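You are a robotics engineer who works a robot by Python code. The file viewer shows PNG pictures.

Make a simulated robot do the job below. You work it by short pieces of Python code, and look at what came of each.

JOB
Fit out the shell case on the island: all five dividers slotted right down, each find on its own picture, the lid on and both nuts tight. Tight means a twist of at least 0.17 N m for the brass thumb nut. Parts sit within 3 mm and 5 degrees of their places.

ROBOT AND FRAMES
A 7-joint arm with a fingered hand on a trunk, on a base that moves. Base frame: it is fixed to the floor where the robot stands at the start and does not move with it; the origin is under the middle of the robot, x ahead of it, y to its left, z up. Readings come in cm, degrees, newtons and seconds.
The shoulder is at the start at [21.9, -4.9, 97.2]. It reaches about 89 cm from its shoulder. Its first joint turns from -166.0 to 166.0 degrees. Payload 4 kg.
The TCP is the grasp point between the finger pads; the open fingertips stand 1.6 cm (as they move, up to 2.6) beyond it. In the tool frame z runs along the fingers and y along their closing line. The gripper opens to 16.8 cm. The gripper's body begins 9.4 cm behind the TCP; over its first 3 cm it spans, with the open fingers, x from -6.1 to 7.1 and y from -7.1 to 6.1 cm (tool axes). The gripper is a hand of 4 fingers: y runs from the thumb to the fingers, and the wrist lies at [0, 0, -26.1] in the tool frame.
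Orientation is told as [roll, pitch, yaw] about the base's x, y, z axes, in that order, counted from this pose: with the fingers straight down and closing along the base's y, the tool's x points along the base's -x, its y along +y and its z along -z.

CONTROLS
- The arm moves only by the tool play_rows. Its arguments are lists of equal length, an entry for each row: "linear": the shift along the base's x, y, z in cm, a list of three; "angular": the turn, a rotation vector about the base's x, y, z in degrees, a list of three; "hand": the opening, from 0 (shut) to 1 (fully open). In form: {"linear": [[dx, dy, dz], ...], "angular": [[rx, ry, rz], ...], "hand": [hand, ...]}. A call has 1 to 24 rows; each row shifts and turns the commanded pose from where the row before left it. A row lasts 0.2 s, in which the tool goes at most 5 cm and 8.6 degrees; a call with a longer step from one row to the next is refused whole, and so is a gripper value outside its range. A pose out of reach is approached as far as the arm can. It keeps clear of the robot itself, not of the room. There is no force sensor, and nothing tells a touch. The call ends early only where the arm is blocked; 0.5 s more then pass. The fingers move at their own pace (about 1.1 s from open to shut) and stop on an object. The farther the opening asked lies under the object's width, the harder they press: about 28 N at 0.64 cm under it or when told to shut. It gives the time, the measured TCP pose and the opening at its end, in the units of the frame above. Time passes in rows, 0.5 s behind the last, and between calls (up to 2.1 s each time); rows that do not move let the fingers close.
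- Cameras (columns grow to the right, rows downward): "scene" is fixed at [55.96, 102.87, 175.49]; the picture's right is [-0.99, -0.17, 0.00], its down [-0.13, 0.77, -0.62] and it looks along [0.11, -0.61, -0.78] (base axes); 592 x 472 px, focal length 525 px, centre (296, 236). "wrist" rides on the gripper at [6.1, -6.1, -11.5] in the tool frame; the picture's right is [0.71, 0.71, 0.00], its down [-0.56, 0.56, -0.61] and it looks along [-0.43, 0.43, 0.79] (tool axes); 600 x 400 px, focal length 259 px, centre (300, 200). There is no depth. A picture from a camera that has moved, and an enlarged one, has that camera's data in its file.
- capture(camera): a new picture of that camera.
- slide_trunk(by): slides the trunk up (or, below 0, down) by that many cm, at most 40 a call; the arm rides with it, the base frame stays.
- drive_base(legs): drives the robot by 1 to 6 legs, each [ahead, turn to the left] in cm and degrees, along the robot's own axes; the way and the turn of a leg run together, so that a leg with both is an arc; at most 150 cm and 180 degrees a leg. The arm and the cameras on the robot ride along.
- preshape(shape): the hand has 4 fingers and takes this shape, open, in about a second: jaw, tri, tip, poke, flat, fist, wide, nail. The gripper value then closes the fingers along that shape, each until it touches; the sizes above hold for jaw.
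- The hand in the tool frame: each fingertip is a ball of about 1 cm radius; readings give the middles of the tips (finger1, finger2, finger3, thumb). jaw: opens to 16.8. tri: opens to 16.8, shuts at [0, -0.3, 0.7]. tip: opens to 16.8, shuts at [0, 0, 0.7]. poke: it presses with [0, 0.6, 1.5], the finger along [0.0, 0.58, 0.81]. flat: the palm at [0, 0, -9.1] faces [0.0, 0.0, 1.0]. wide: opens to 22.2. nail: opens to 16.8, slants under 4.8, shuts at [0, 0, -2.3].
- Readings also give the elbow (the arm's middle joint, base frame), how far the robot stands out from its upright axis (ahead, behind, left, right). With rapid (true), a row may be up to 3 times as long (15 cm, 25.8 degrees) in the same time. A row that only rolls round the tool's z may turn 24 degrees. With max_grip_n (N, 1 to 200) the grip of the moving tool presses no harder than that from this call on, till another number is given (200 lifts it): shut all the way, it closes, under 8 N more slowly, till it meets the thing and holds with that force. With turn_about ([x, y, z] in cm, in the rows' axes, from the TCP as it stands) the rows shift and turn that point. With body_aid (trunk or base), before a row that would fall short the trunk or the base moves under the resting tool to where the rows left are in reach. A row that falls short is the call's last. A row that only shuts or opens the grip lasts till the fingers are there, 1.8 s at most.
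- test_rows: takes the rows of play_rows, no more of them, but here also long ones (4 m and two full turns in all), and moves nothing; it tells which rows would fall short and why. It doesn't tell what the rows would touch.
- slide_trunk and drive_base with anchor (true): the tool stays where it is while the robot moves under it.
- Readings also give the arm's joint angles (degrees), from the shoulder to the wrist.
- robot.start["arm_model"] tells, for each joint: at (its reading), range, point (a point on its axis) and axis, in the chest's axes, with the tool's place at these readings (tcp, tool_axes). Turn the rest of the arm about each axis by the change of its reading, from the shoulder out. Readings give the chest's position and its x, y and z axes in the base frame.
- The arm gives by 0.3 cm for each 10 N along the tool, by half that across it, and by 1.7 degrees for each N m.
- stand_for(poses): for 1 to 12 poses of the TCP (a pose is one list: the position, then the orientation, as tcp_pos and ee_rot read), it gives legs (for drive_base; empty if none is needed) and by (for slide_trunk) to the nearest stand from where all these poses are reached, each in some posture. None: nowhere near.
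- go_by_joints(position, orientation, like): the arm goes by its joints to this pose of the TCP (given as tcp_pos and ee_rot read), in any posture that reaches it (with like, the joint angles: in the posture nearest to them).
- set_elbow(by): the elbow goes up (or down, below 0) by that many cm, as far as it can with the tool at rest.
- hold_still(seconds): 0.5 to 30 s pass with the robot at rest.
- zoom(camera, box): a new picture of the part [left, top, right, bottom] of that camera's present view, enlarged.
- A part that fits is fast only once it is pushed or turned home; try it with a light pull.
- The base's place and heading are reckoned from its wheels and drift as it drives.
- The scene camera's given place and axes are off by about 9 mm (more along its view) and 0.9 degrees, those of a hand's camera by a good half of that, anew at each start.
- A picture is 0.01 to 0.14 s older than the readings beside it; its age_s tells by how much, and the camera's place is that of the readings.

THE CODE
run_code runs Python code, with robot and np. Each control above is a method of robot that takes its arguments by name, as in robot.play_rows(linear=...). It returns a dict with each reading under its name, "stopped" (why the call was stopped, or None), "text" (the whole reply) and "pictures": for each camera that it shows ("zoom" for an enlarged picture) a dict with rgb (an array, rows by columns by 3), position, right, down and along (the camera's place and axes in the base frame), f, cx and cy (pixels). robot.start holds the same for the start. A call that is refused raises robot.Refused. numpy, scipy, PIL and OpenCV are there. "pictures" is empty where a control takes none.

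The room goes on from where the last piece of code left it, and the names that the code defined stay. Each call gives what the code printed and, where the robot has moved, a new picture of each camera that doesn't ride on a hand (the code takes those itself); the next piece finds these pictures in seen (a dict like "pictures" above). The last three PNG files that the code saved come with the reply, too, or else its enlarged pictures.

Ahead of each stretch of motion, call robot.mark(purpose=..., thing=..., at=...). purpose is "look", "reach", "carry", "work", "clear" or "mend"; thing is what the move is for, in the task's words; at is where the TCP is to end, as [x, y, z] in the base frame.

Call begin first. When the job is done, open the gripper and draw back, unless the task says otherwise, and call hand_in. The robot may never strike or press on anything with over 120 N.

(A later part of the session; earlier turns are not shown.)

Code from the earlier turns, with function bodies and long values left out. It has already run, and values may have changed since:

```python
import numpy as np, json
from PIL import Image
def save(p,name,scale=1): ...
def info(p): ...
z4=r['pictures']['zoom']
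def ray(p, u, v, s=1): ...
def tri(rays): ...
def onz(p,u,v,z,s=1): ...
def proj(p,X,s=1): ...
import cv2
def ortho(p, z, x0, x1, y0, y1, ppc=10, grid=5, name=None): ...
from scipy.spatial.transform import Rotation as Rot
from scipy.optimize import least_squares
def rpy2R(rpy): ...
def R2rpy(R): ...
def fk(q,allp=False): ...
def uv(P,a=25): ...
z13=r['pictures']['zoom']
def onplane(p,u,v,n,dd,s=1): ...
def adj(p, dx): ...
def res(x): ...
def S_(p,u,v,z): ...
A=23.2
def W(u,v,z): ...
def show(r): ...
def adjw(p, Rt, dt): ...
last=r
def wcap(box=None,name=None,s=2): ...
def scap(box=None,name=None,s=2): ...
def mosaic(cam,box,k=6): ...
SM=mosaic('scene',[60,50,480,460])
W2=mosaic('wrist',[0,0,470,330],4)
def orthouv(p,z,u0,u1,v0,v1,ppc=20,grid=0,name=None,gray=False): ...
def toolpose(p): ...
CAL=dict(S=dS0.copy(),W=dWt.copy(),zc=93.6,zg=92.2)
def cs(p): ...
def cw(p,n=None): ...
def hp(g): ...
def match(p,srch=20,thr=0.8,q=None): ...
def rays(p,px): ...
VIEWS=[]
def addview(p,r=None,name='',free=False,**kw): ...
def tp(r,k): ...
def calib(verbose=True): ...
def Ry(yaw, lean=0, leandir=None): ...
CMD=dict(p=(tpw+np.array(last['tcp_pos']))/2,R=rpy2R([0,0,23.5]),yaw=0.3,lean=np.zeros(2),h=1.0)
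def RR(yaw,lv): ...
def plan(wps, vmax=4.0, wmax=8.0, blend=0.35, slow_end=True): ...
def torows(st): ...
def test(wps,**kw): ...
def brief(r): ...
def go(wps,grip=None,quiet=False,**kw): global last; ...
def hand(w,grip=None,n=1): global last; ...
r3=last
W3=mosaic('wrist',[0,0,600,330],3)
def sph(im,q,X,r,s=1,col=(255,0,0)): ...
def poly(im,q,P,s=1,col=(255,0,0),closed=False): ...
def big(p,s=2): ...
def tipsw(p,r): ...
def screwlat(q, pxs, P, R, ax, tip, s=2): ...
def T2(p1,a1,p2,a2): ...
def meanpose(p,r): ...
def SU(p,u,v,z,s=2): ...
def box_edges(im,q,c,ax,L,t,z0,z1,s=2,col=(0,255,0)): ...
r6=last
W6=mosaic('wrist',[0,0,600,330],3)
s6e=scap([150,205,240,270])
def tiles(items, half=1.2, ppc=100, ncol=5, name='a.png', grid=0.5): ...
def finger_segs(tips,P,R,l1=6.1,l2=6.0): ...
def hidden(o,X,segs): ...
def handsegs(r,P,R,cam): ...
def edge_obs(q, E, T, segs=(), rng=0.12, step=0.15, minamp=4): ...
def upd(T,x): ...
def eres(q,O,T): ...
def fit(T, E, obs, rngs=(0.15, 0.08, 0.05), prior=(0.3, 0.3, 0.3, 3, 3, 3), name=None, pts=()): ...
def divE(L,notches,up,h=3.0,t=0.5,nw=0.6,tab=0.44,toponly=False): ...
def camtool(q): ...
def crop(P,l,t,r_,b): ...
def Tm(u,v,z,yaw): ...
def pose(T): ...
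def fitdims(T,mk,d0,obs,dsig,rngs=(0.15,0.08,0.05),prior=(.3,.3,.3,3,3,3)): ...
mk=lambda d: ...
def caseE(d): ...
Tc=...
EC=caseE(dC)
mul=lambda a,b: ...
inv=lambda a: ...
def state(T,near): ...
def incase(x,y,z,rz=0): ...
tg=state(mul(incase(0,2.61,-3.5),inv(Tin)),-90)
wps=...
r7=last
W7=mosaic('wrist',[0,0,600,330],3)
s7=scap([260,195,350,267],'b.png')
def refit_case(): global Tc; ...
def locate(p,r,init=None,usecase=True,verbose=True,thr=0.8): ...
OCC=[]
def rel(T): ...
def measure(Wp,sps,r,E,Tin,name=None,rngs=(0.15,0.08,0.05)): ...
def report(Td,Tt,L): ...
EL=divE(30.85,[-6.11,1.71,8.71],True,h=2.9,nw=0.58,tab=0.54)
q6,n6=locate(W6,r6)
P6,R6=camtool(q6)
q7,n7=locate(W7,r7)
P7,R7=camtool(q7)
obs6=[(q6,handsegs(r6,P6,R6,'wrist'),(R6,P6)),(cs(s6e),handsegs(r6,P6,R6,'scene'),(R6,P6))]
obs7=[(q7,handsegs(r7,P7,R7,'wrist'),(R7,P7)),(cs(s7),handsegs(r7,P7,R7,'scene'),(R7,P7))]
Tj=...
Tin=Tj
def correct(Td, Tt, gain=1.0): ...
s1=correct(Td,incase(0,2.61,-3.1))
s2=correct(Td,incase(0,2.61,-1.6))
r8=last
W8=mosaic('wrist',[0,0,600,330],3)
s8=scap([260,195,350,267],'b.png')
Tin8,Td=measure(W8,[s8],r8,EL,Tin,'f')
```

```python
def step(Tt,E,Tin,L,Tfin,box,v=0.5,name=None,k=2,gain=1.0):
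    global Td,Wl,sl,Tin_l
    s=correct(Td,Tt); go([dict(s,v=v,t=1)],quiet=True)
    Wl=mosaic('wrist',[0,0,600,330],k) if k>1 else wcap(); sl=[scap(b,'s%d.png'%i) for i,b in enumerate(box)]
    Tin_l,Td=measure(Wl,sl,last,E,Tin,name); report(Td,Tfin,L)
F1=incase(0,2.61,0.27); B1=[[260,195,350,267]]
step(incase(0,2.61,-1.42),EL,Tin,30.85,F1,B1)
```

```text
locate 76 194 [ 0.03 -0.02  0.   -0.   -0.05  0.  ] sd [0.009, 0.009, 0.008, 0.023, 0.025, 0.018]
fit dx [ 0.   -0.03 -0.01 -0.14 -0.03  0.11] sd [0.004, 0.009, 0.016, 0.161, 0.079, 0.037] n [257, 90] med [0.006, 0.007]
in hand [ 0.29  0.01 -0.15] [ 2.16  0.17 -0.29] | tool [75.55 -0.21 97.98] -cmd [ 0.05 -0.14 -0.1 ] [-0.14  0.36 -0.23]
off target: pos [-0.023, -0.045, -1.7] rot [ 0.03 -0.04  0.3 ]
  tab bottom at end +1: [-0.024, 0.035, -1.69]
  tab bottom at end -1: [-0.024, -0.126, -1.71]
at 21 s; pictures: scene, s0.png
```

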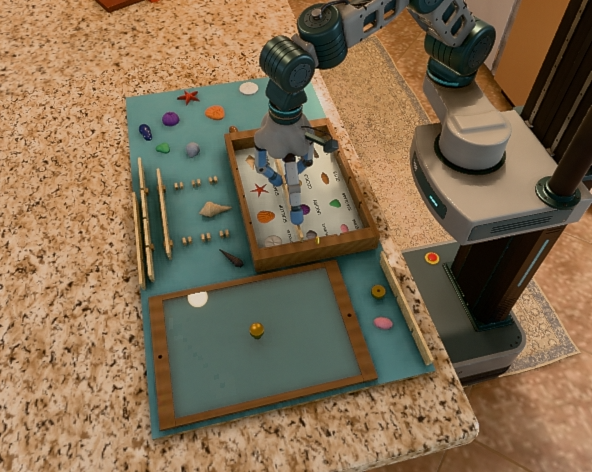

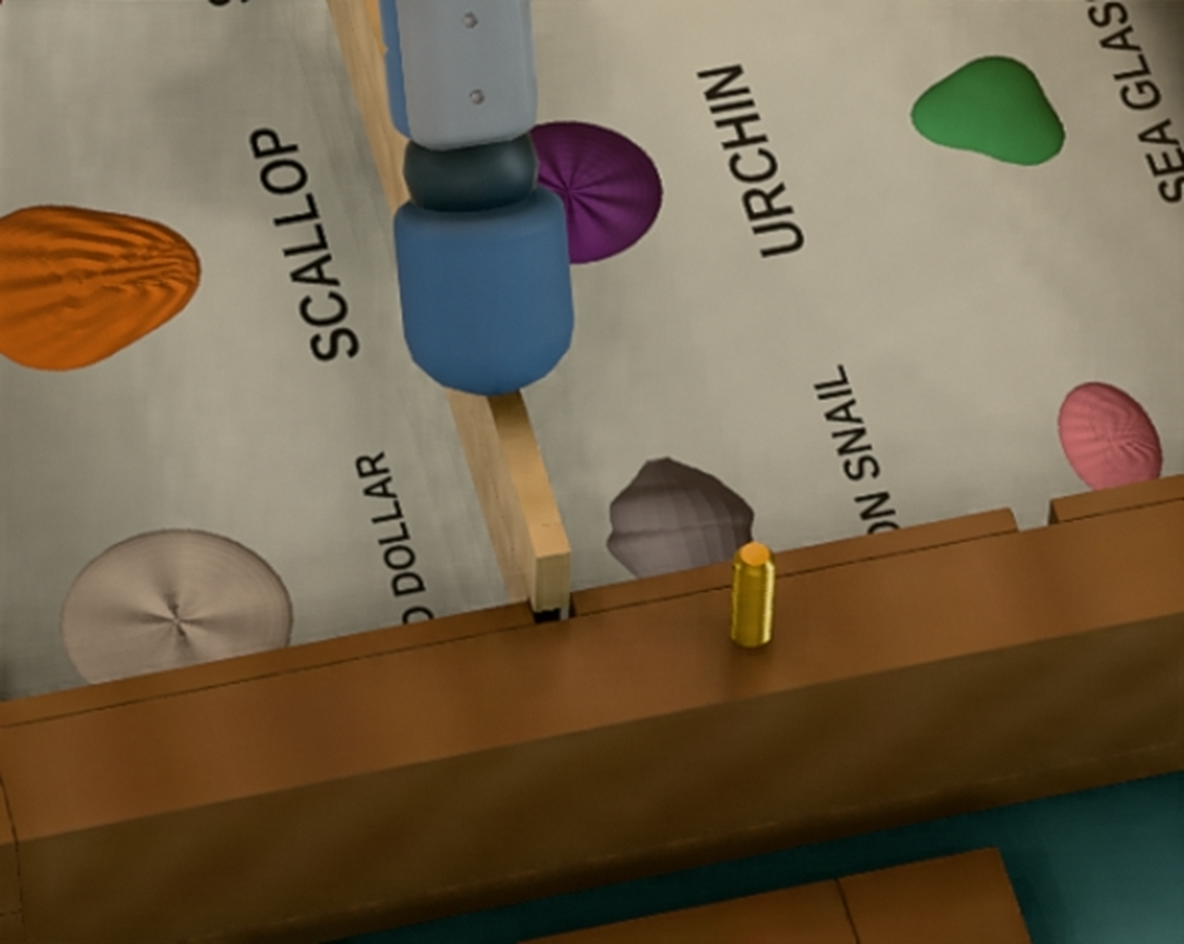

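```python
Td=mul(Td,(Rot.from_euler('z',-0.05,degrees=True).as_matrix(),np.array([0,0.013,0])))
step(incase(0,2.61,-1.38),EL,Tin,30.85,F1,B1)
```

```text
locate 74 192 [-0.01  0.12  0.02 -0.09  0.11 -0.12] sd [0.008, 0.008, 0.008, 0.021, 0.023, 0.015]
fit dx [ 0.01 -0.04 -0.03 -0.16 -0.33  0.3 ] sd [0.005, 0.009, 0.017, 0.17, 0.097, 0.043] n [256, 87] med [0.007, 0.012]
in hand [ 0.3  -0.   -0.17] [ 2.14 -0.14 -0.09] | tool [75.56 -0.22 97.93] -cmd [ 0.04 -0.17 -0.09] [-0.25  0.11 -0.13]
off target: pos [-0.018, -0.042, -1.674] rot [-0.27 -0.42  0.15]
  tab bottom at end +1: [-0.029, 0.005, -1.562]
  tab bottom at end -1: [-0.028, -0.076, -1.786]
at 21 s; pictures: scene, s0.png
```

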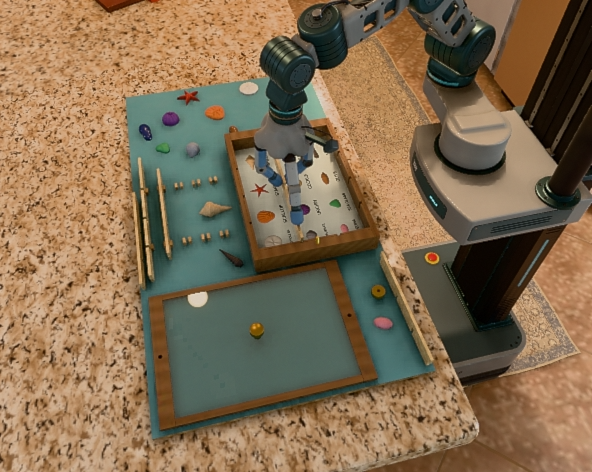

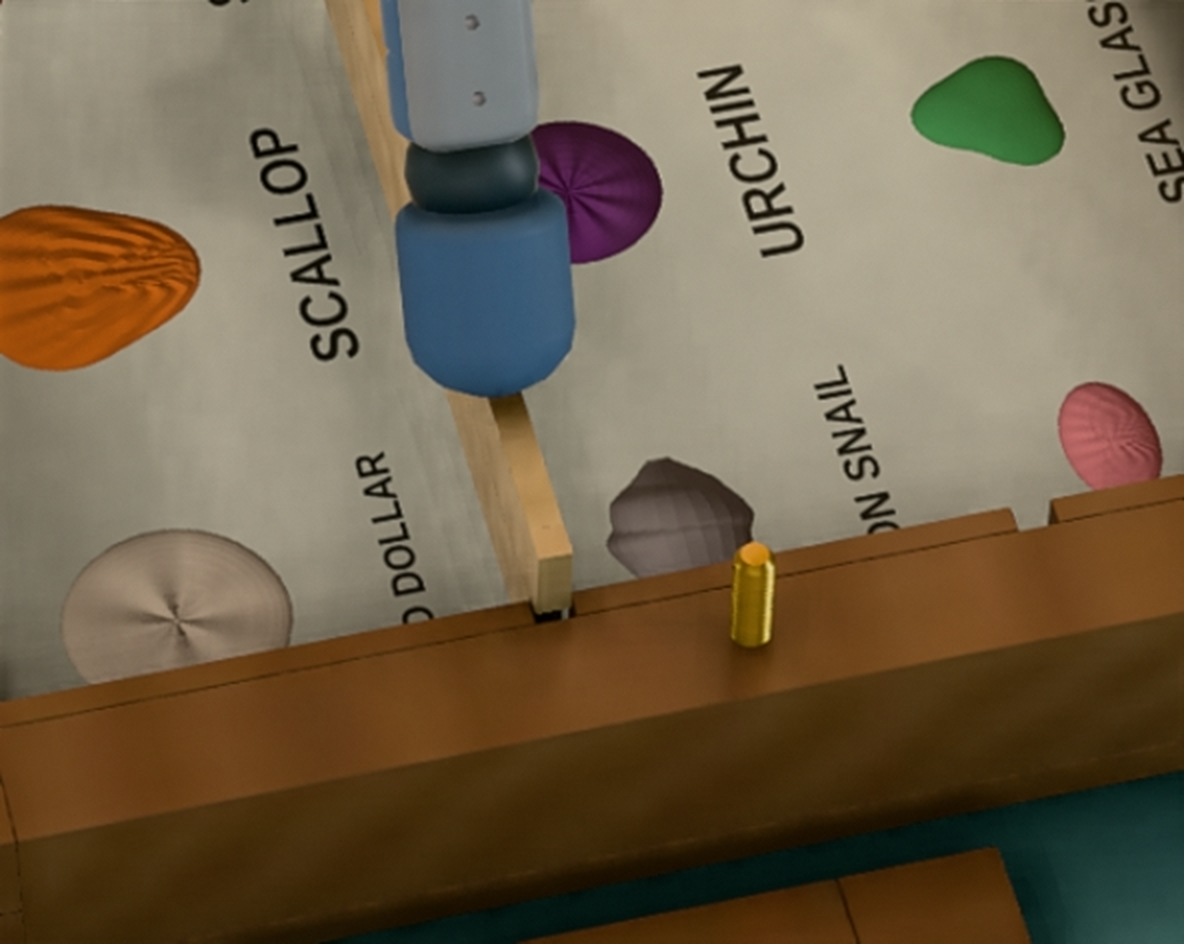

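```python
_edge_obs=edge_obs
def casehid(o,X):
    # is the sight line to X cut by the case's walls?
    Ti=inv(Tc); o_=Ti[0]@o+Ti[1]; x=X@Ti[0].T+Ti[1]; t=(0-o_[2])/(x[:,2]-o_[2]); c=o_+(x-o_)*t[:,None]
    inside=(abs(x[:,0])<15.6)&(abs(x[:,1])<11.3)
    return inside&(x[:,2]>-0.12)&((abs(c[:,0])>14.85)|(abs(c[:,1])>10.6))
def edge_obs(q,E,T,segs=(),rng=0.12,step=0.15,minamp=4):
    O=_edge_obs(q,E,T,segs,rng,step,minamp)
    if E is not EC and len(O): O=O[~casehid(np.array(q['position']),O[:,:3]@T[0].T+T[1])]
    return O
def wres(Wp,r,E,Tin):
    q=cw(Wp); P,R=camtool(q); T=mul((R,P),Tin); O=edge_obs(q,E,T,handsegs(r,P,R,'wrist'),0.06); e=eres(q,O,T)
    return {int(i):round(float(np.median(e[O[:,8]==i])),3) for i in np.unique(O[:,8])}
print(wres(W7,r7,EL,Tin)); print(wres(W8,r8,EL,Tin)); print(wres(Wl,last,EL,Tin))
Wl=mosaic('wrist',[0,0,600,330],3)
q,n=locate(Wl,last); q,n=locate(Wl,last,init=n); P,R=camtool(q); Td=mul((R,P),Tin); report(Td,F1,30.85)
O=edge_obs(cs(sl[0]),EL,Td,handsegs(last,P,R,'scene'),0.08); e=eres(cs(sl[0]),O,Td); print({int(i):round(float(np.median(e[O[:,8]==i])),3) for i in np.unique(O[:,8])})
Tin_l,Td2=measure(Wl,sl,last,EL,Tin,'f',rngs=(0.08,0.05)); report(Td2,F1,30.85)
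```

```text
{4: 0.009, 5: 0.015, 7: 0.028, 8: 0.013, 9: 0.004, 10: 0.026, 11: -0.012, 12: 0.016, 13: 0.006, 14: -0.014, 17: -0.003, 33: 0.011, 35: 0.012, 37: -0.017, 39: -0.007}
{4: 0.015, 5: 0.02, 7: 0.03, 8: 0.018, 9: 0.009, 10: 0.025, 11: -0.013, 12: 0.021, 13: 0.009, 14: -0.015, 17: -0.001, 33: 0.011, 35: 0.017, 37: -0.019, 39: -0.006}
{4: 0.017, 5: 0.022, 7: 0.03, 8: 0.018, 9: 0.006, 10: 0.026, 11: -0.013, 12: 0.021, 13: 0.007, 14: -0.024, 17: -0.003, 33: 0.012, 35: 0.016, 37: -0.017, 39: -0.007}
locate 76 197 [-0.01  0.12  0.02 -0.09  0.12 -0.12] sd [0.007, 0.008, 0.008, 0.021, 0.022, 0.015]
locate 76 197 [-0.01  0.12  0.02 -0.09  0.12 -0.12] sd [0.009, 0.009, 0.008, 0.024, 0.025, 0.018]
off target: pos [-0.03, -0.001, -1.642] rot [-0.1  -0.07 -0.15]
  tab bottom at end +1: [-0.032, -0.04, -1.623]
  tab bottom at end -1: [-0.032, 0.043, -1.662]
{12: -0.026, 13: -0.038, 15: -0.018, 16: -0.013, 18: -0.046, 20: -0.055}
locate 76 197 [-0.01  0.12  0.02 -0.09  0.12 -0.12] sd [0.007, 0.008, 0.008, 0.021, 0.022, 0.015]
fit dx [ 0.01 -0.03 -0.02 -0.17 -0.29  0.26] sd [0.004, 0.01, 0.018, 0.183, 0.099, 0.047] n [257, 79] med [0.006, 0.013]
in hand [ 0.3   0.   -0.16] [ 2.14 -0.1  -0.13] | tool [75.56 -0.22 97.93] -cmd [ 0.04 -0.17 -0.1 ] [-0.24  0.11 -0.13]
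off target: pos [-0.02, -0.035, -1.661] rot [-0.27 -0.37  0.11]
  tab bottom at end +1: [-0.029, 0.002, -1.562]
  tab bottom at end -1: [-0.029, -0.057, -1.76]
at 21 s; pictures: f0.png, f1.png
```

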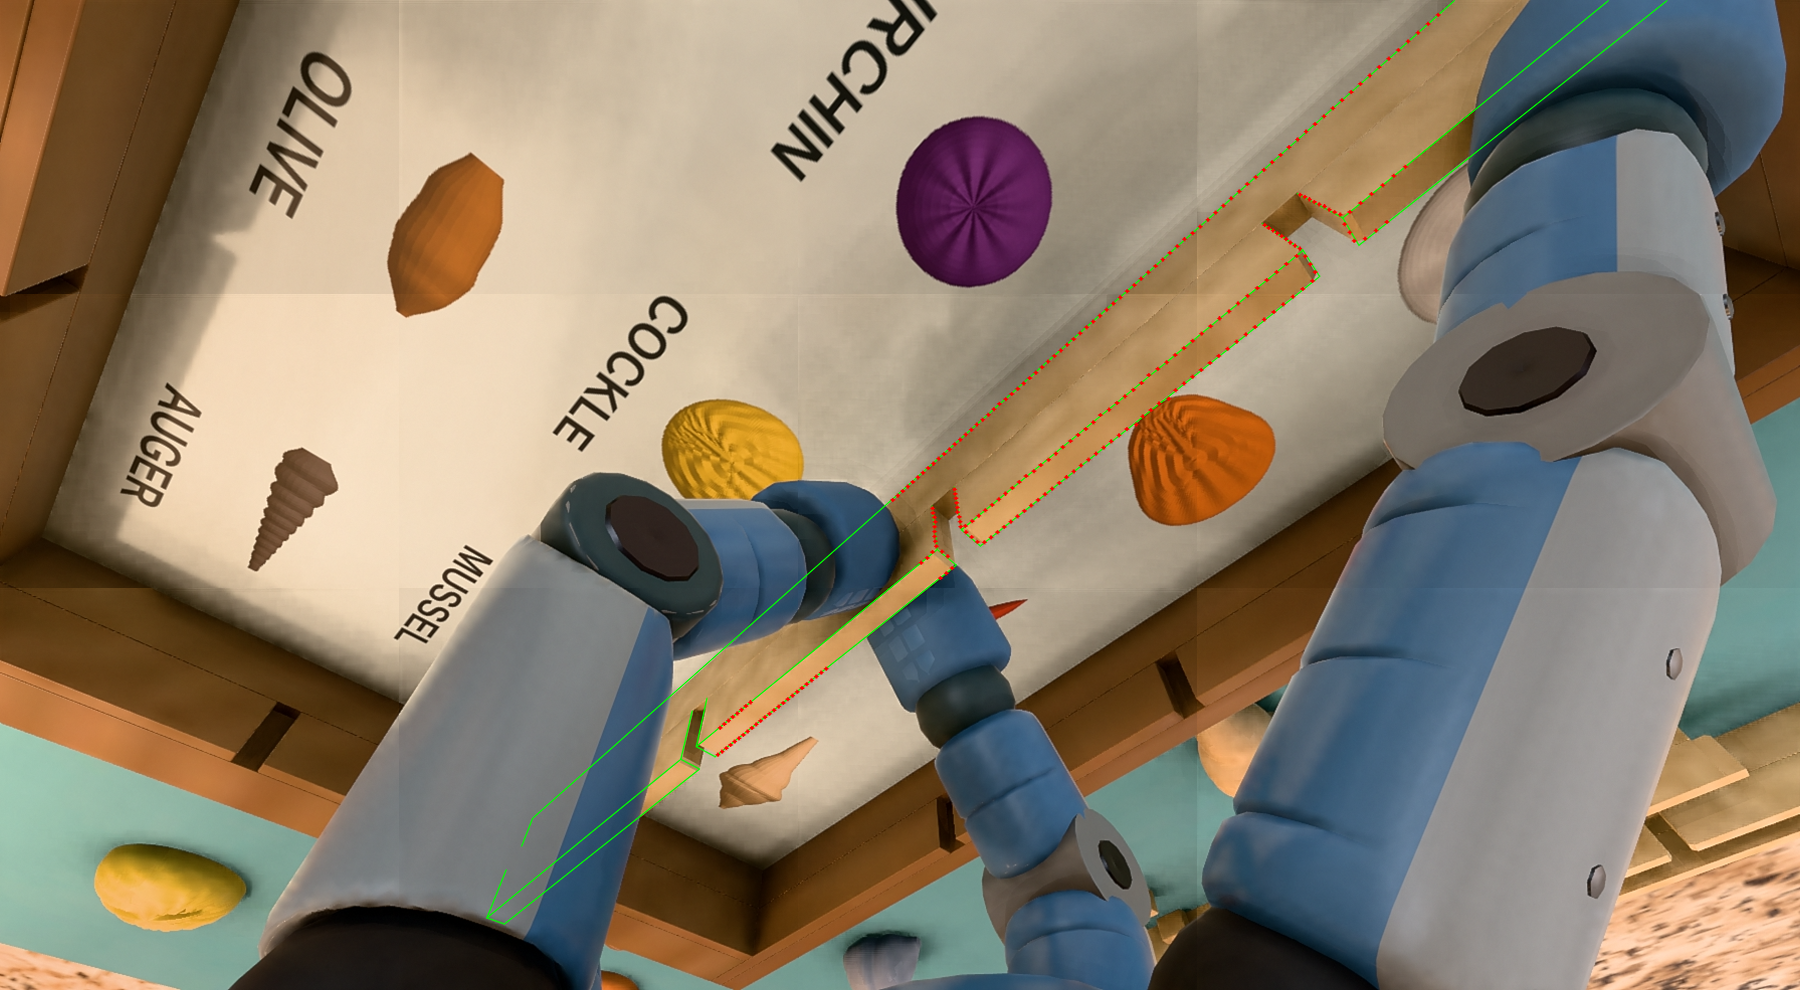

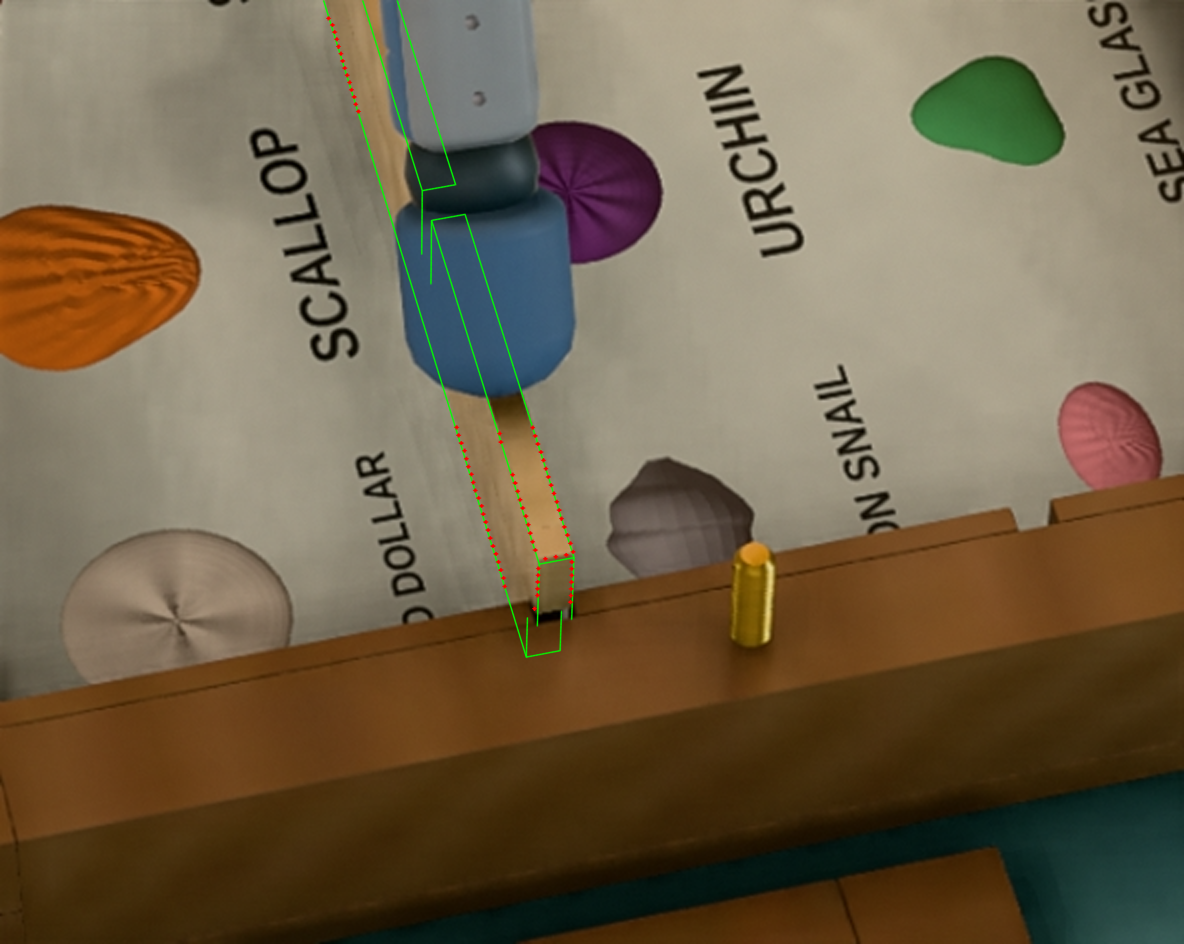

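```python
go([dict(d=[0,0.02,-0.65],v=0.3)])
Wl=mosaic('wrist',[0,0,600,330],2); sl=[scap(B1[0],'s0.png')]
print(wres(Wl,last,EL,Tin))
Tin_l,Td=measure(Wl,sl,last,EL,Tin); report(Td,F1,30.85)
```

```text
t 22.4 stopped None tcp [75.75 -0.17 97.32] err [ 0.22 -0.14 -0.06] roterr [-0.21 -0.19  0.02] grip 0.32 
  tips [[11.83, -0.02, -0.8], [0.02, 0.88, 0.55], [-11.78, -0.06, -0.77], [-0.1, -0.84, 0.45]] q [92.4, -117.4, 36.2, 73.5, 3.6, 68.0, 21.8] trunk 0.1
{4: 0.017, 5: 0.023, 7: 0.028, 8: 0.019, 9: 0.006, 10: 0.027, 11: -0.013, 12: 0.021, 13: 0.005, 14: -0.022, 17: -0.003, 33: 0.01, 35: 0.017, 37: -0.011, 39: -0.008}
locate 71 159 [-0.03  0.06 -0.04 -0.08 -0.03  0.01] sd [0.008, 0.009, 0.009, 0.024, 0.025, 0.018]
fit dx [ 0.   -0.03 -0.01 -0.17 -0.03  0.09] sd [0.004, 0.009, 0.015, 0.18, 0.075, 0.042] n [255, 78] med [0.007, 0.007]
in hand [ 0.29  0.01 -0.15] [ 2.14  0.17 -0.3 ] | tool [75.59 -0.15 97.27] -cmd [ 0.06 -0.12 -0.1 ] [-0.27 -0.1  -0.01]
off target: pos [0.041, -0.005, -0.991] rot [-0.49 -0.13 -0.18]
  tab bottom at end +1: [0.038, -0.042, -0.955]
  tab bottom at end -1: [0.038, 0.057, -1.026]
at 22 s; pictures: scene, s0.png
```

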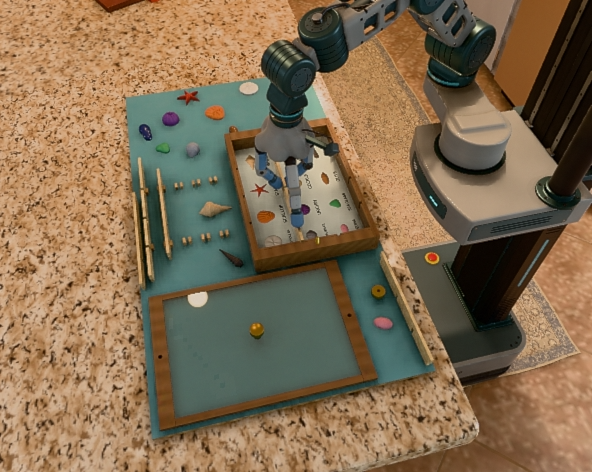

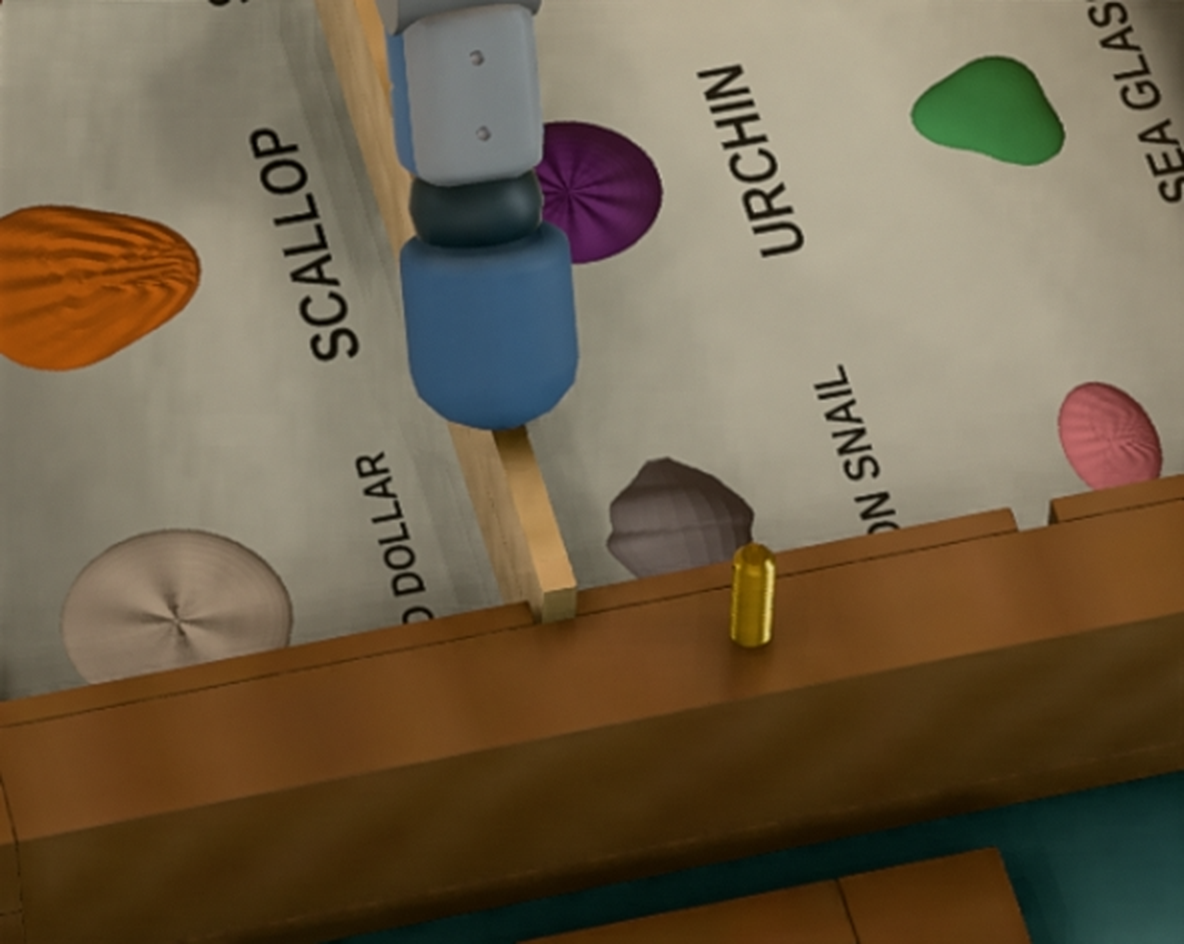

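```python
robot.mark(purpose='work',thing='long divider',at=(CMD['p']+[0,0,-1.15]).tolist())
go([dict(d=[0,-0.02,-1.15],v=0.4)])
Wl=mosaic('wrist',[0,0,600,330],2); sl=[scap(B1[0],'s0.png')]
print(wres(Wl,last,EL,Tin))
Tin_l,Td=measure(Wl,sl,last,EL,Tin); report(Td,F1,30.85); save(Wl,'a.png')
```

```text
t 23.5 stopped None tcp [75.62 -0.16 96.1 ] err [ 0.09 -0.11 -0.13] roterr [-0.11 -0.19 -0.08] grip 0.32 
  tips [[11.83, -0.02, -0.8], [0.03, 0.78, 0.68], [-11.78, -0.06, -0.77], [-0.1, -0.84, 0.45]] q [92.8, -117.6, 37.0, 74.4, 3.0, 66.2, 22.2] trunk 0.1
{4: 0.012, 5: 0.022, 7: 0.019, 8: -0.0, 9: 0.0, 10: 0.015, 11: -0.009, 12: -0.008, 13: -0.018, 14: -0.017, 17: -0.014, 33: 0.014, 35: 0.021, 37: -0.005, 39: -0.001}
locate 71 107 [-0.02  0.01 -0.05 -0.07  0.01 -0.01] sd [0.009, 0.009, 0.01, 0.026, 0.033, 0.019]
fit dx [-0.   -0.03 -0.03 -0.02  0.07  0.1 ] sd [0.004, 0.009, 0.016, 0.196, 0.1, 0.049] n [256, 57] med [0.007, 0.017]
in hand [ 0.29  0.01 -0.17] [ 2.28  0.27 -0.28] | tool [75.56 -0.14 96.22] -cmd [ 0.04 -0.09 -0.01] [-0.12 -0.12 -0.08]
off target: pos [0.041, -0.03, 0.036] rot [-0.36  0.11 -0.1 ]
  tab bottom at end +1: [0.044, -0.048, 0.005]
  tab bottom at end -1: [0.044, 0.007, 0.066]
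at 23 s; pictures: scene, s0.png, a.png
```

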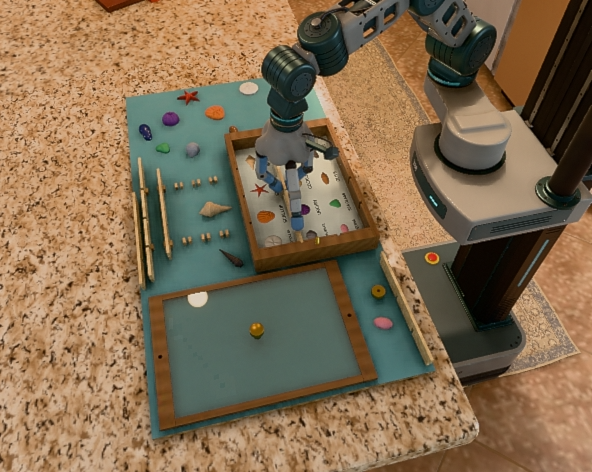

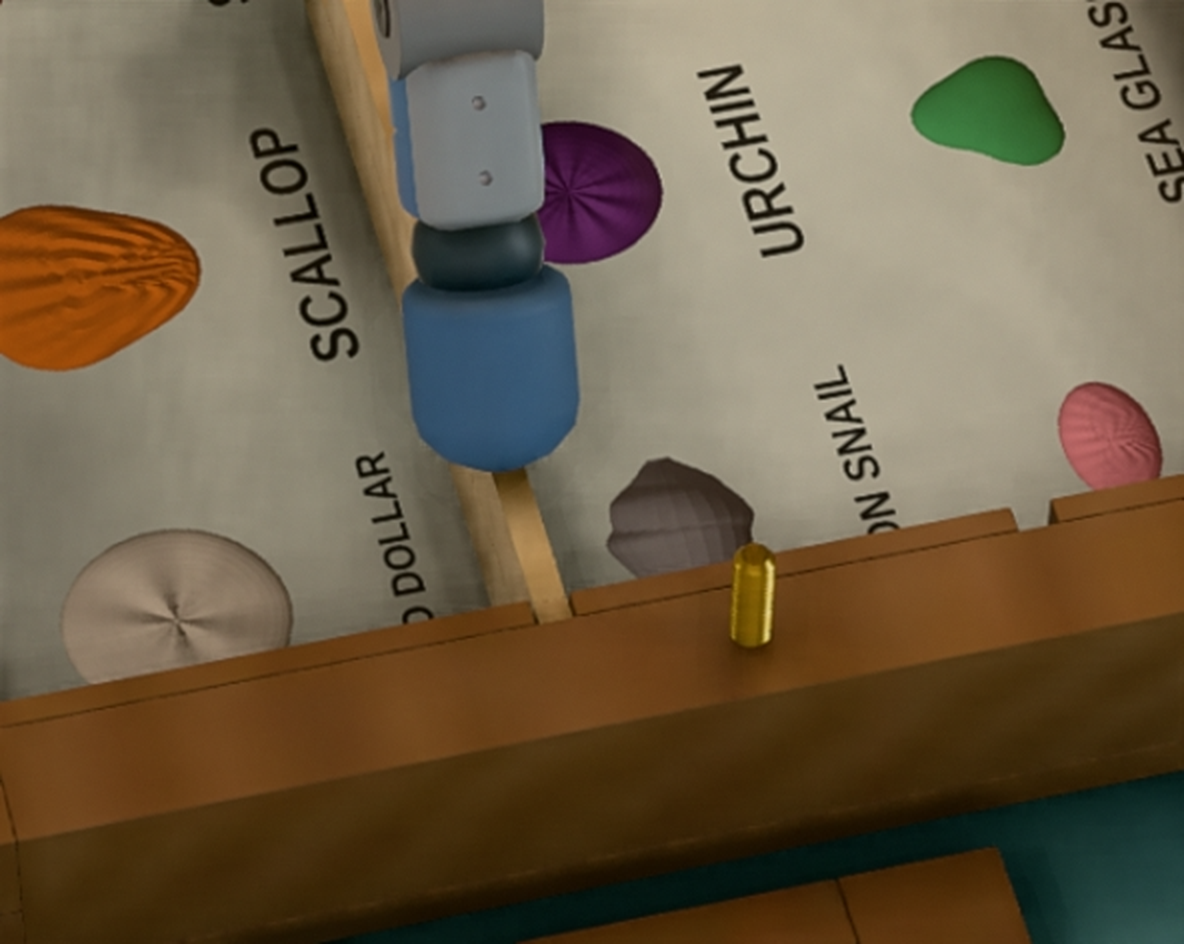

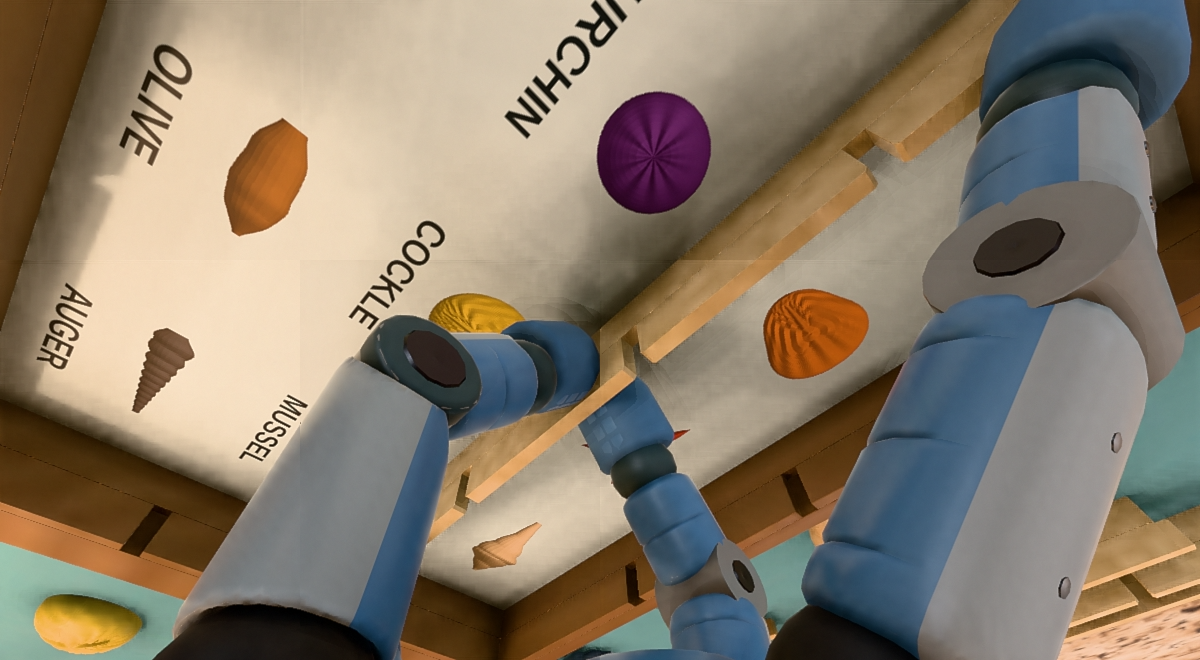

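```python
qW2=cw(W2,VIEWS[0]['n']); qW3=cw(W3,VIEWS[3]['n']); SMd=cs(crop(SM,350,550,900,1500)); SMe=cs(crop(SM,1850,1150,2350,1950))
sg3=handsegs(r3,*camtool(qW3),'wrist'); sg2=handsegs(VIEWS[0]['r'],*camtool(qW2),'wrist'); sg6=handsegs(r6,P6,R6,'wrist')
ELt=divE(30.85,[-6.11,1.71,8.71],True,h=2.9,nw=0.58,tab=0.54,toponly=True)
TL2,_=fit(Tm(103.63,0.25,95.61,-89.7),ELt,[(SMd,[],None),(qW2,sg2,None),(qW3,sg3,None),(q6,sg6,None)],prior=(.3,.3,.1,.3,.2,1)); print('L2',pose(TL2))
mkS=lambda d: divE(d[0],[-4.5,2.61],False,h=2.9,nw=.58,tab=.54,toponly=True)
TS1,d=fitdims(Tm(100.02,0.22,95.61,-89.7),mkS,np.array([22.3]),[(SMd,[],None),(qW2,sg2,None),(qW3,sg3,None),(q6,sg6,None)],np.array([.2]),prior=(.3,.3,.1,.3,.2,1)); print('S1',pose(TS1))
TS2,d=fitdims(Tm(105.3,5.9,95.61,-89.7),mkS,np.array([22.3]),[(SMd,[],None),(qW3,sg3,None),(q6,sg6,None)],np.array([.2]),prior=(.3,.3,.1,.3,.2,1)); print('S2',pose(TS2))
e1=SU(z4,286,56,95.61,1); e2=SU(z13,331,664,95.61); print(e1,e2)
TS3,d=fitdims(Tm(*((e1+e2)/2),-90+np.degrees(np.arctan2(-(e2-e1)[0],(e2-e1)[1]))),mkS,np.array([22.3]),[(SMe,[],None),(qW2,sg2,None)],np.array([.2]),prior=(.3,.3,.1,.3,.2,1)); print('S3',pose(TS3))
# side views of the short dividers: which way do their notches lie?
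def sideview(q,T,side,L=24,ppc=45):
    xs=(np.arange(int(L*ppc))+.5)/ppc-L/2; zs=(np.arange(int(4*ppc))+.5)/ppc-0.5
    X,Z=np.meshgrid(xs,zs); P=np.stack([X,np.full_like(X,side*.25),Z],-1)@T[0].T+T[1]; px=proj(q,P).astype(np.float32)-.5
    im=cv2.remap(q['rgb'],px[...,0],px[...,1],cv2.INTER_CUBIC)
    for g in range(-11,12): c=int((g+L/2)*ppc); cv2.line(im,(c,0),(c,8),(255,255,0),1); cv2.putText(im,str(g),(c-6,20),0,.35,(255,255,0),1)
    return im
Image.fromarray(np.vstack([sideview(qW2,TS1,-1),sideview(qW3,TS1,1),sideview(SMd,TS1,-1),sideview(qW3,TS2,-1),sideview(SMd,TS2,-1),sideview(SMe,TS3,1)])).save('a.png')
for l in (2.3,3,3.5): test([dict(d=[0,0,5],w=1.3),dict(p=[103.65,-7.3,100.5],yaw=-89.7,lean=[l+1,0]),dict(p=[103.65,-7.3,95.8],lean=[l,0]),dict(p=[103.65,-7.3,98],lean=[l,0])])
```

```text
fit dx [-0.02  0.01  0.07 -3.06  0.29 -0.01] sd [0.005, 0.002, 0.008, 1.03, 0.042, 0.013] n [402, 143, 86, 139] med [0.006, 0.011, 0.03, 0.008]
L2 pos [103.638, 0.234, 95.544] yaw -89.68 x-slope 0.29 y-slope 3.06
dims [22.335] sd [0.015, 0.003, 0.011, 0.309, 0.075, 0.027, 0.03] med 0.0009856986209387712
S1 pos [100.021, 0.241, 95.616] yaw -89.71 x-slope 0.00 y-slope 0.05
dims [22.262] sd [0.044, 0.008, 0.044, 0.299, 0.229, 0.043, 0.087] med 0.0013413648797460174
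S2 pos [105.313, 5.912, 95.649] yaw -89.63 x-slope -0.16 y-slope -0.02
[61.44 20.28 95.61] [60.73 42.57 95.61]
dims [22.312] sd [0.015, 0.015, 0.038, 0.297, 0.197, 0.086, 0.03] med 0.0006645147480491621
S3 pos [61.05, 31.404, 95.607] yaw -88.33 x-slope -0.06 y-slope -0.00
12 rows: every row is in reach
fingertips at the last pose, as now bent (base frame): [[93.5, 44.8, 98.8], [99.0, 34.3, 97.4], [103.0, 23.2, 98.8], [97.5, 33.7, 97.4]]
12 rows: every row is in reach
fingertips at the last pose, as now bent (base frame): [[93.5, 44.8, 98.7], [99.0, 34.3, 97.4], [102.9, 23.2, 98.8], [97.5, 33.7, 97.4]]
12 rows: every row is in reach
fingertips at the last pose, as now bent (base frame): [[93.5, 44.8, 98.8], [99.0, 34.4, 97.4], [102.9, 23.2, 98.8], [97.5, 33.7, 97.4]]
at 23 s; pictures: scene, a.png
```

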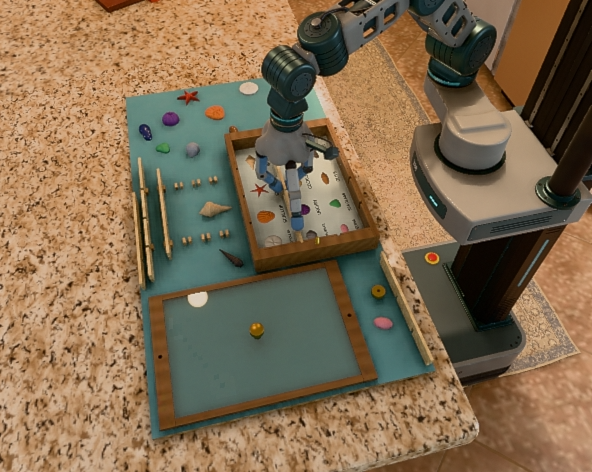

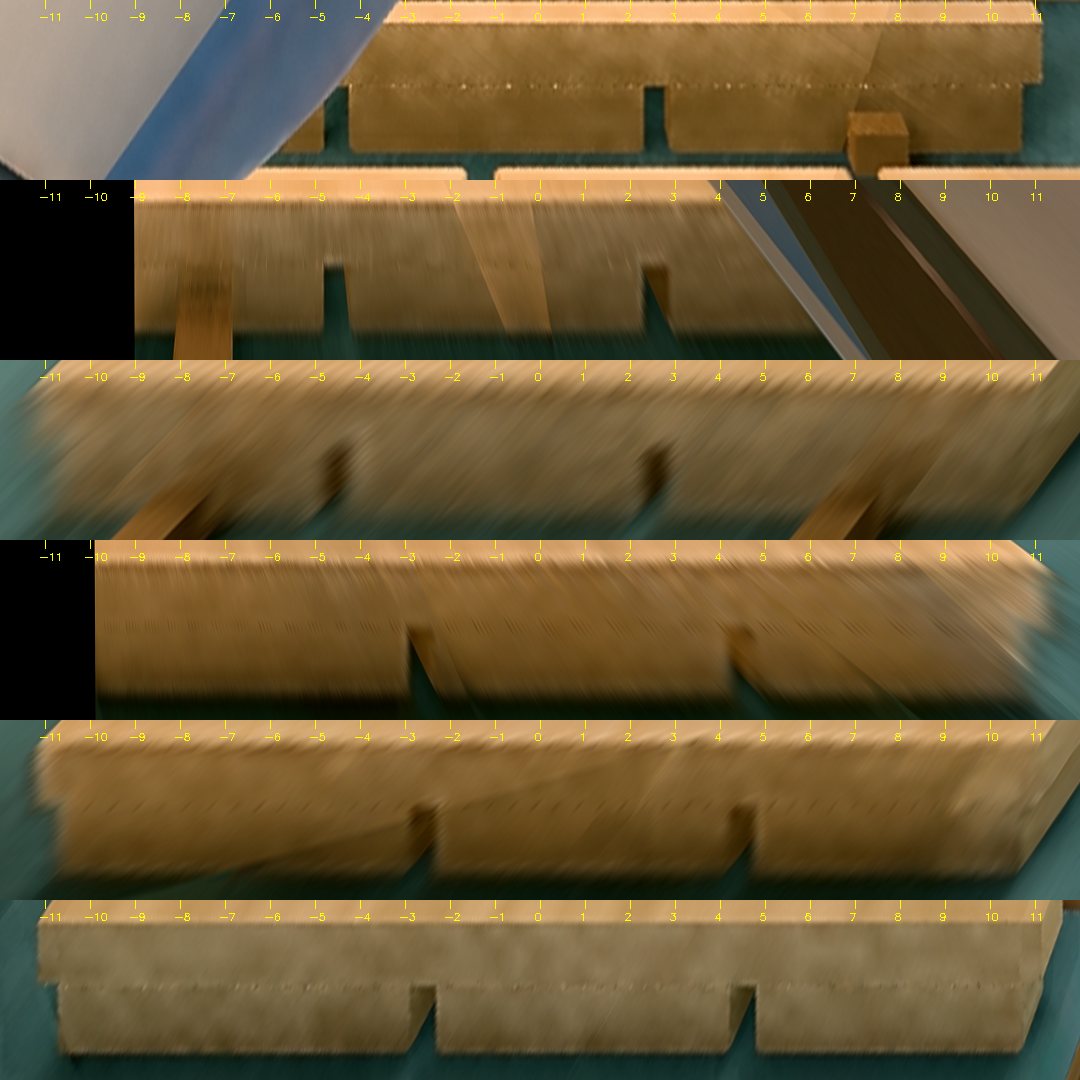

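```python
robot.mark(purpose='clear',thing='long divider',at=(CMD['p']+[0,0,4]).tolist())
hand(1.3)
robot.mark(purpose='reach',thing='second long divider',at=W(103.6,-7.1,95.8).tolist())
go([dict(d=[0,0,2.2],v=2),dict(d=[3,-0.7,2.2],v=3),dict(p=[101.5,-7.1,100.2],yaw=-89.7,lean=[3.2,0],w=1.2),dict(p=[103.5,-7.1,99],lean=[2.8,0],v=2),dict(p=[103.5,-7.1,97.9],lean=[2.5,0],v=1.2)])
r9=last; W9=mosaic('wrist',[0,0,600,330],2); s9=scap([110,125,210,215])
def toolfrom(Wp,r,models,name=None):
    # locate the wrist camera on things of known pose: models = [(E,T)]
    q0=cw(Wp); n=np.zeros(6)
    m=match(Wp,srch=14,thr=0.8,q=q0); c=cs(SM)
    if len(m): o,d=rays(c,m[:,1:3]); z=np.where(m[:,0]==0,CAL['zc'],CAL['zg']); X=o+d*((z-o[2])/d[:,2])[:,None]
    for rg in(0.2,0.1,0.05):
        q=adj(q0,n); sg=handsegs(r,*camtool(q),'wrist'); Os=[edge_obs(q,E,T,sg,rg,step=0.25) for E,T in models]
        def f(n):
            q=adj(q0,n); out=[]
            if len(m): out.append(((proj(q,X)-m[:,3:5])/Wp['f']*((X-q['position'])@q['along'])[:,None]).ravel()/0.02/np.sqrt(max(1,len(m)/30)))
            for O,(E,T) in zip(Os,models):
                if len(O): out.append(eres(q,O,T)*O[:,9]/0.02)
            e=np.concatenate(out) if out else np.zeros(0); e=np.sign(e)*np.sqrt(np.log1p(e*e))
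            return np.concatenate([e,n/np.array([.07]*3+[.12]*3)])
        n=least_squares(f,n+1e-4).x
    q=adj(q0,n); P,R=camtool(q); print('toolfrom',len(m),[len(O) for O in Os],n,'tool',uv(P,A),'-cmd',uv(P-CMD['p'],A),uv(np.degrees(Rot.from_matrix(R@CMD['R'].T).as_rotvec()),A))
    if name:
        s=2 if q['rgb'].shape[1]<700 else 1; im=big(q,s)
        for E,T in models:
            for a_,b_,ns in E:
                X=np.linspace(a_,b_,12)@T[0].T+T[1]
                if ((X-q['position'])@q['along']).min()>1: poly(im,q,X,s,(0,255,0))
        for t in r['fingertips']: sph(im,q,P+R@t,1.0,s)
        Image.fromarray(im).save(name)
    return q,P,R
ESt=mkS([22.32]); TL2=Tm(103.63,0.23,95.61,-89.69); TS1=Tm(100.02,0.24,95.61,-89.71); TS2=Tm(105.31,5.9,95.61,-89.63); TS3=Tm(61.05,31.40,95.61,-88.33)
q,P,R=toolfrom(W9,r9,[(ELt,TL2),(ESt,TS1),(ESt,TS2),(EC,Tc)],'a.png'); save(s9,'b.png',2)
```

```text
t 24.4 stopped None tcp [75.62 -0.15 96.11] err [ 0.09 -0.1  -0.12] roterr [-0.11 -0.19 -0.08] grip 1.28 
  tips [[11.89, -0.02, -0.9], [-0.05, 1.31, 0.43], [-11.95, 0.04, -0.87], [-0.12, -1.22, 0.49]] q [92.8, -117.6, 37.0, 74.4, 3.1, 66.2, 22.1] trunk 0.1
t 27.4 stopped None tcp [103.68  -7.36  97.85] err [ 0.18 -0.26 -0.05] roterr [-0.09 -0.1   0.1 ] grip 1.34 
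  tips [[12.5, -0.04, -1.25], [0.0, 1.49, 0.55], [-12.44, -0.07, -1.36], [-0.04, -1.61, 0.61]] q [12.5, -12.1, 63.0, 24.9, 6.4, 89.5, -6.9] trunk 0.1
toolfrom 42 [106, 79, 75, 0] [-0.    0.04 -0.05 -0.07  0.09 -0.02] tool [103.54  -7.33  97.77] -cmd [ 0.04 -0.23 -0.13] [-0.03  0.04  0.2 ]
at 27 s; pictures: scene, a.png, b.png
```

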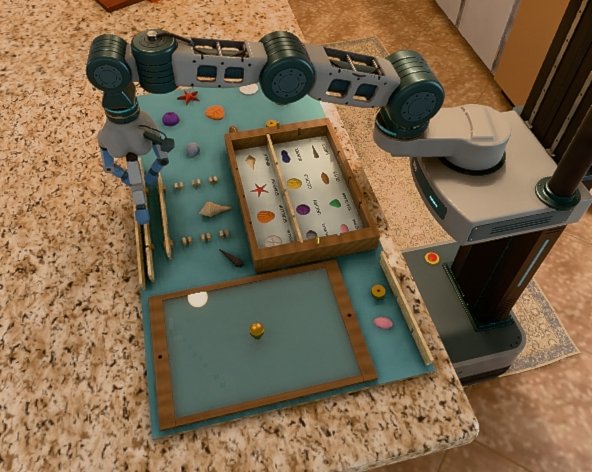

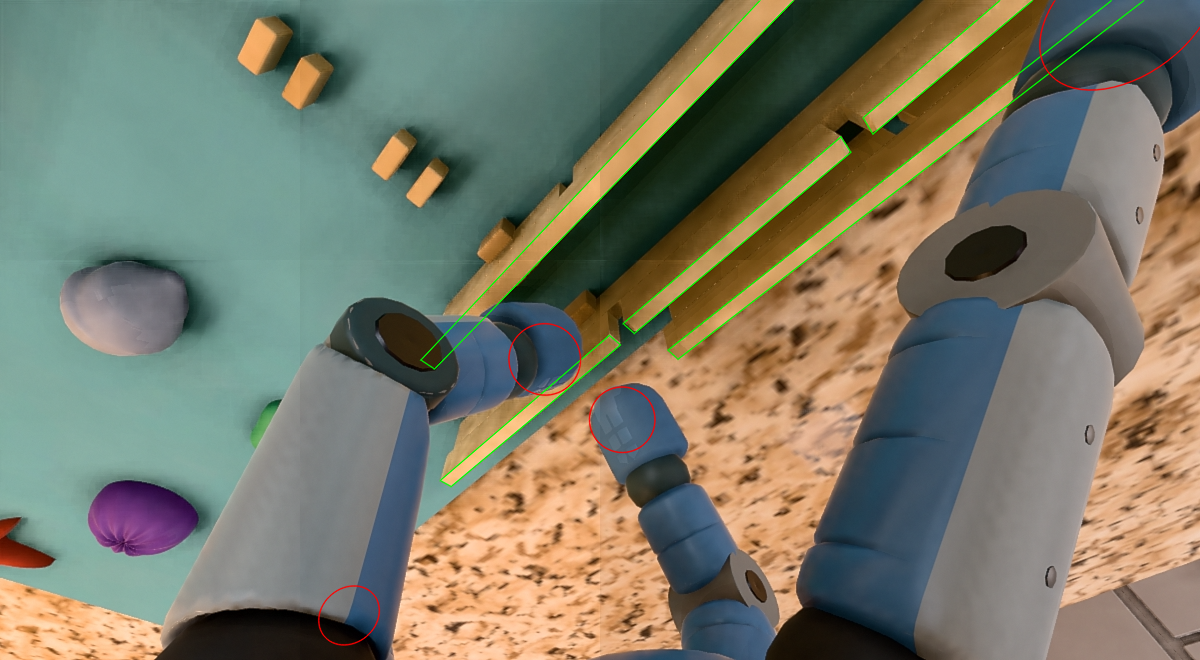

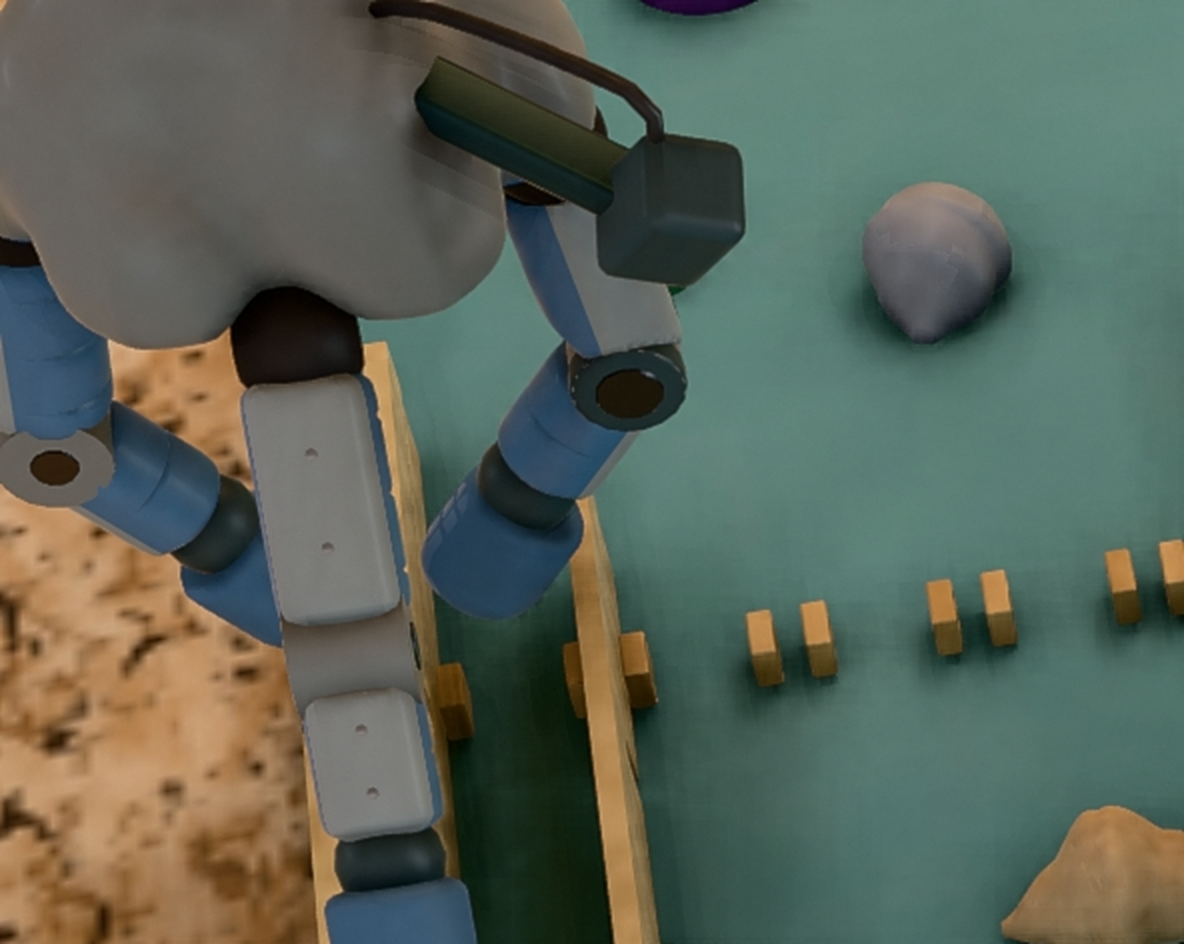

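```python
go([dict(d=[0.16,0.2,-0.3],v=1),dict(d=[0,0,-1.75],lean=[2.4,0],v=1.0)])
hand(0,n=1)
robot.mark(purpose='carry',thing='second long divider',at=W(68.5,-7.3,96.3).tolist())
go([dict(d=[0,0,0.7],v=0.4)])
r10=last; W10=mosaic('wrist',[0,0,600,330],2); s10=scap([110,215,210,300],'b.png'); save(W10,'a.png')
```

```text
t 28.7 stopped None tcp [103.77  -7.02  95.81] err [ 0.11 -0.12 -0.04] roterr [-0.09 -0.2   0.3 ] grip 1.34 
  tips [[12.5, -0.04, -1.25], [0.0, 1.49, 0.55], [-12.44, -0.07, -1.36], [-0.04, -1.61, 0.61]] q [18.8, -20.6, 66.5, 22.3, 6.6, 88.6, -4.9] trunk 0.1
t 30.0 stopped None tcp [103.71  -7.1   95.93] err [ 0.05 -0.2   0.08] roterr [ 0.11 -0.3   0.2 ] grip 0.42 
  tips [[11.62, -0.01, -0.64], [-0.07, 0.93, 0.47], [-11.35, 0.02, -0.56], [0.06, -0.83, 0.55]] q [19.2, -21.0, 67.6, 20.0, 6.1, 89.8, -4.4] trunk 0.1
t 31.0 stopped None tcp [103.64  -7.03  96.64] err [-0.02 -0.13  0.09] roterr [ 0.21 -0.2   0.2 ] grip 0.42 
  tips [[11.24, 0.01, -0.25], [-0.07, 0.93, 0.47], [-9.78, -0.01, 0.48], [0.06, -0.83, 0.55]] q [18.0, -19.4, 67.7, 18.4, 5.8, 91.3, -4.5] trunk 0.1
at 31 s; pictures: scene, b.png, a.png
```

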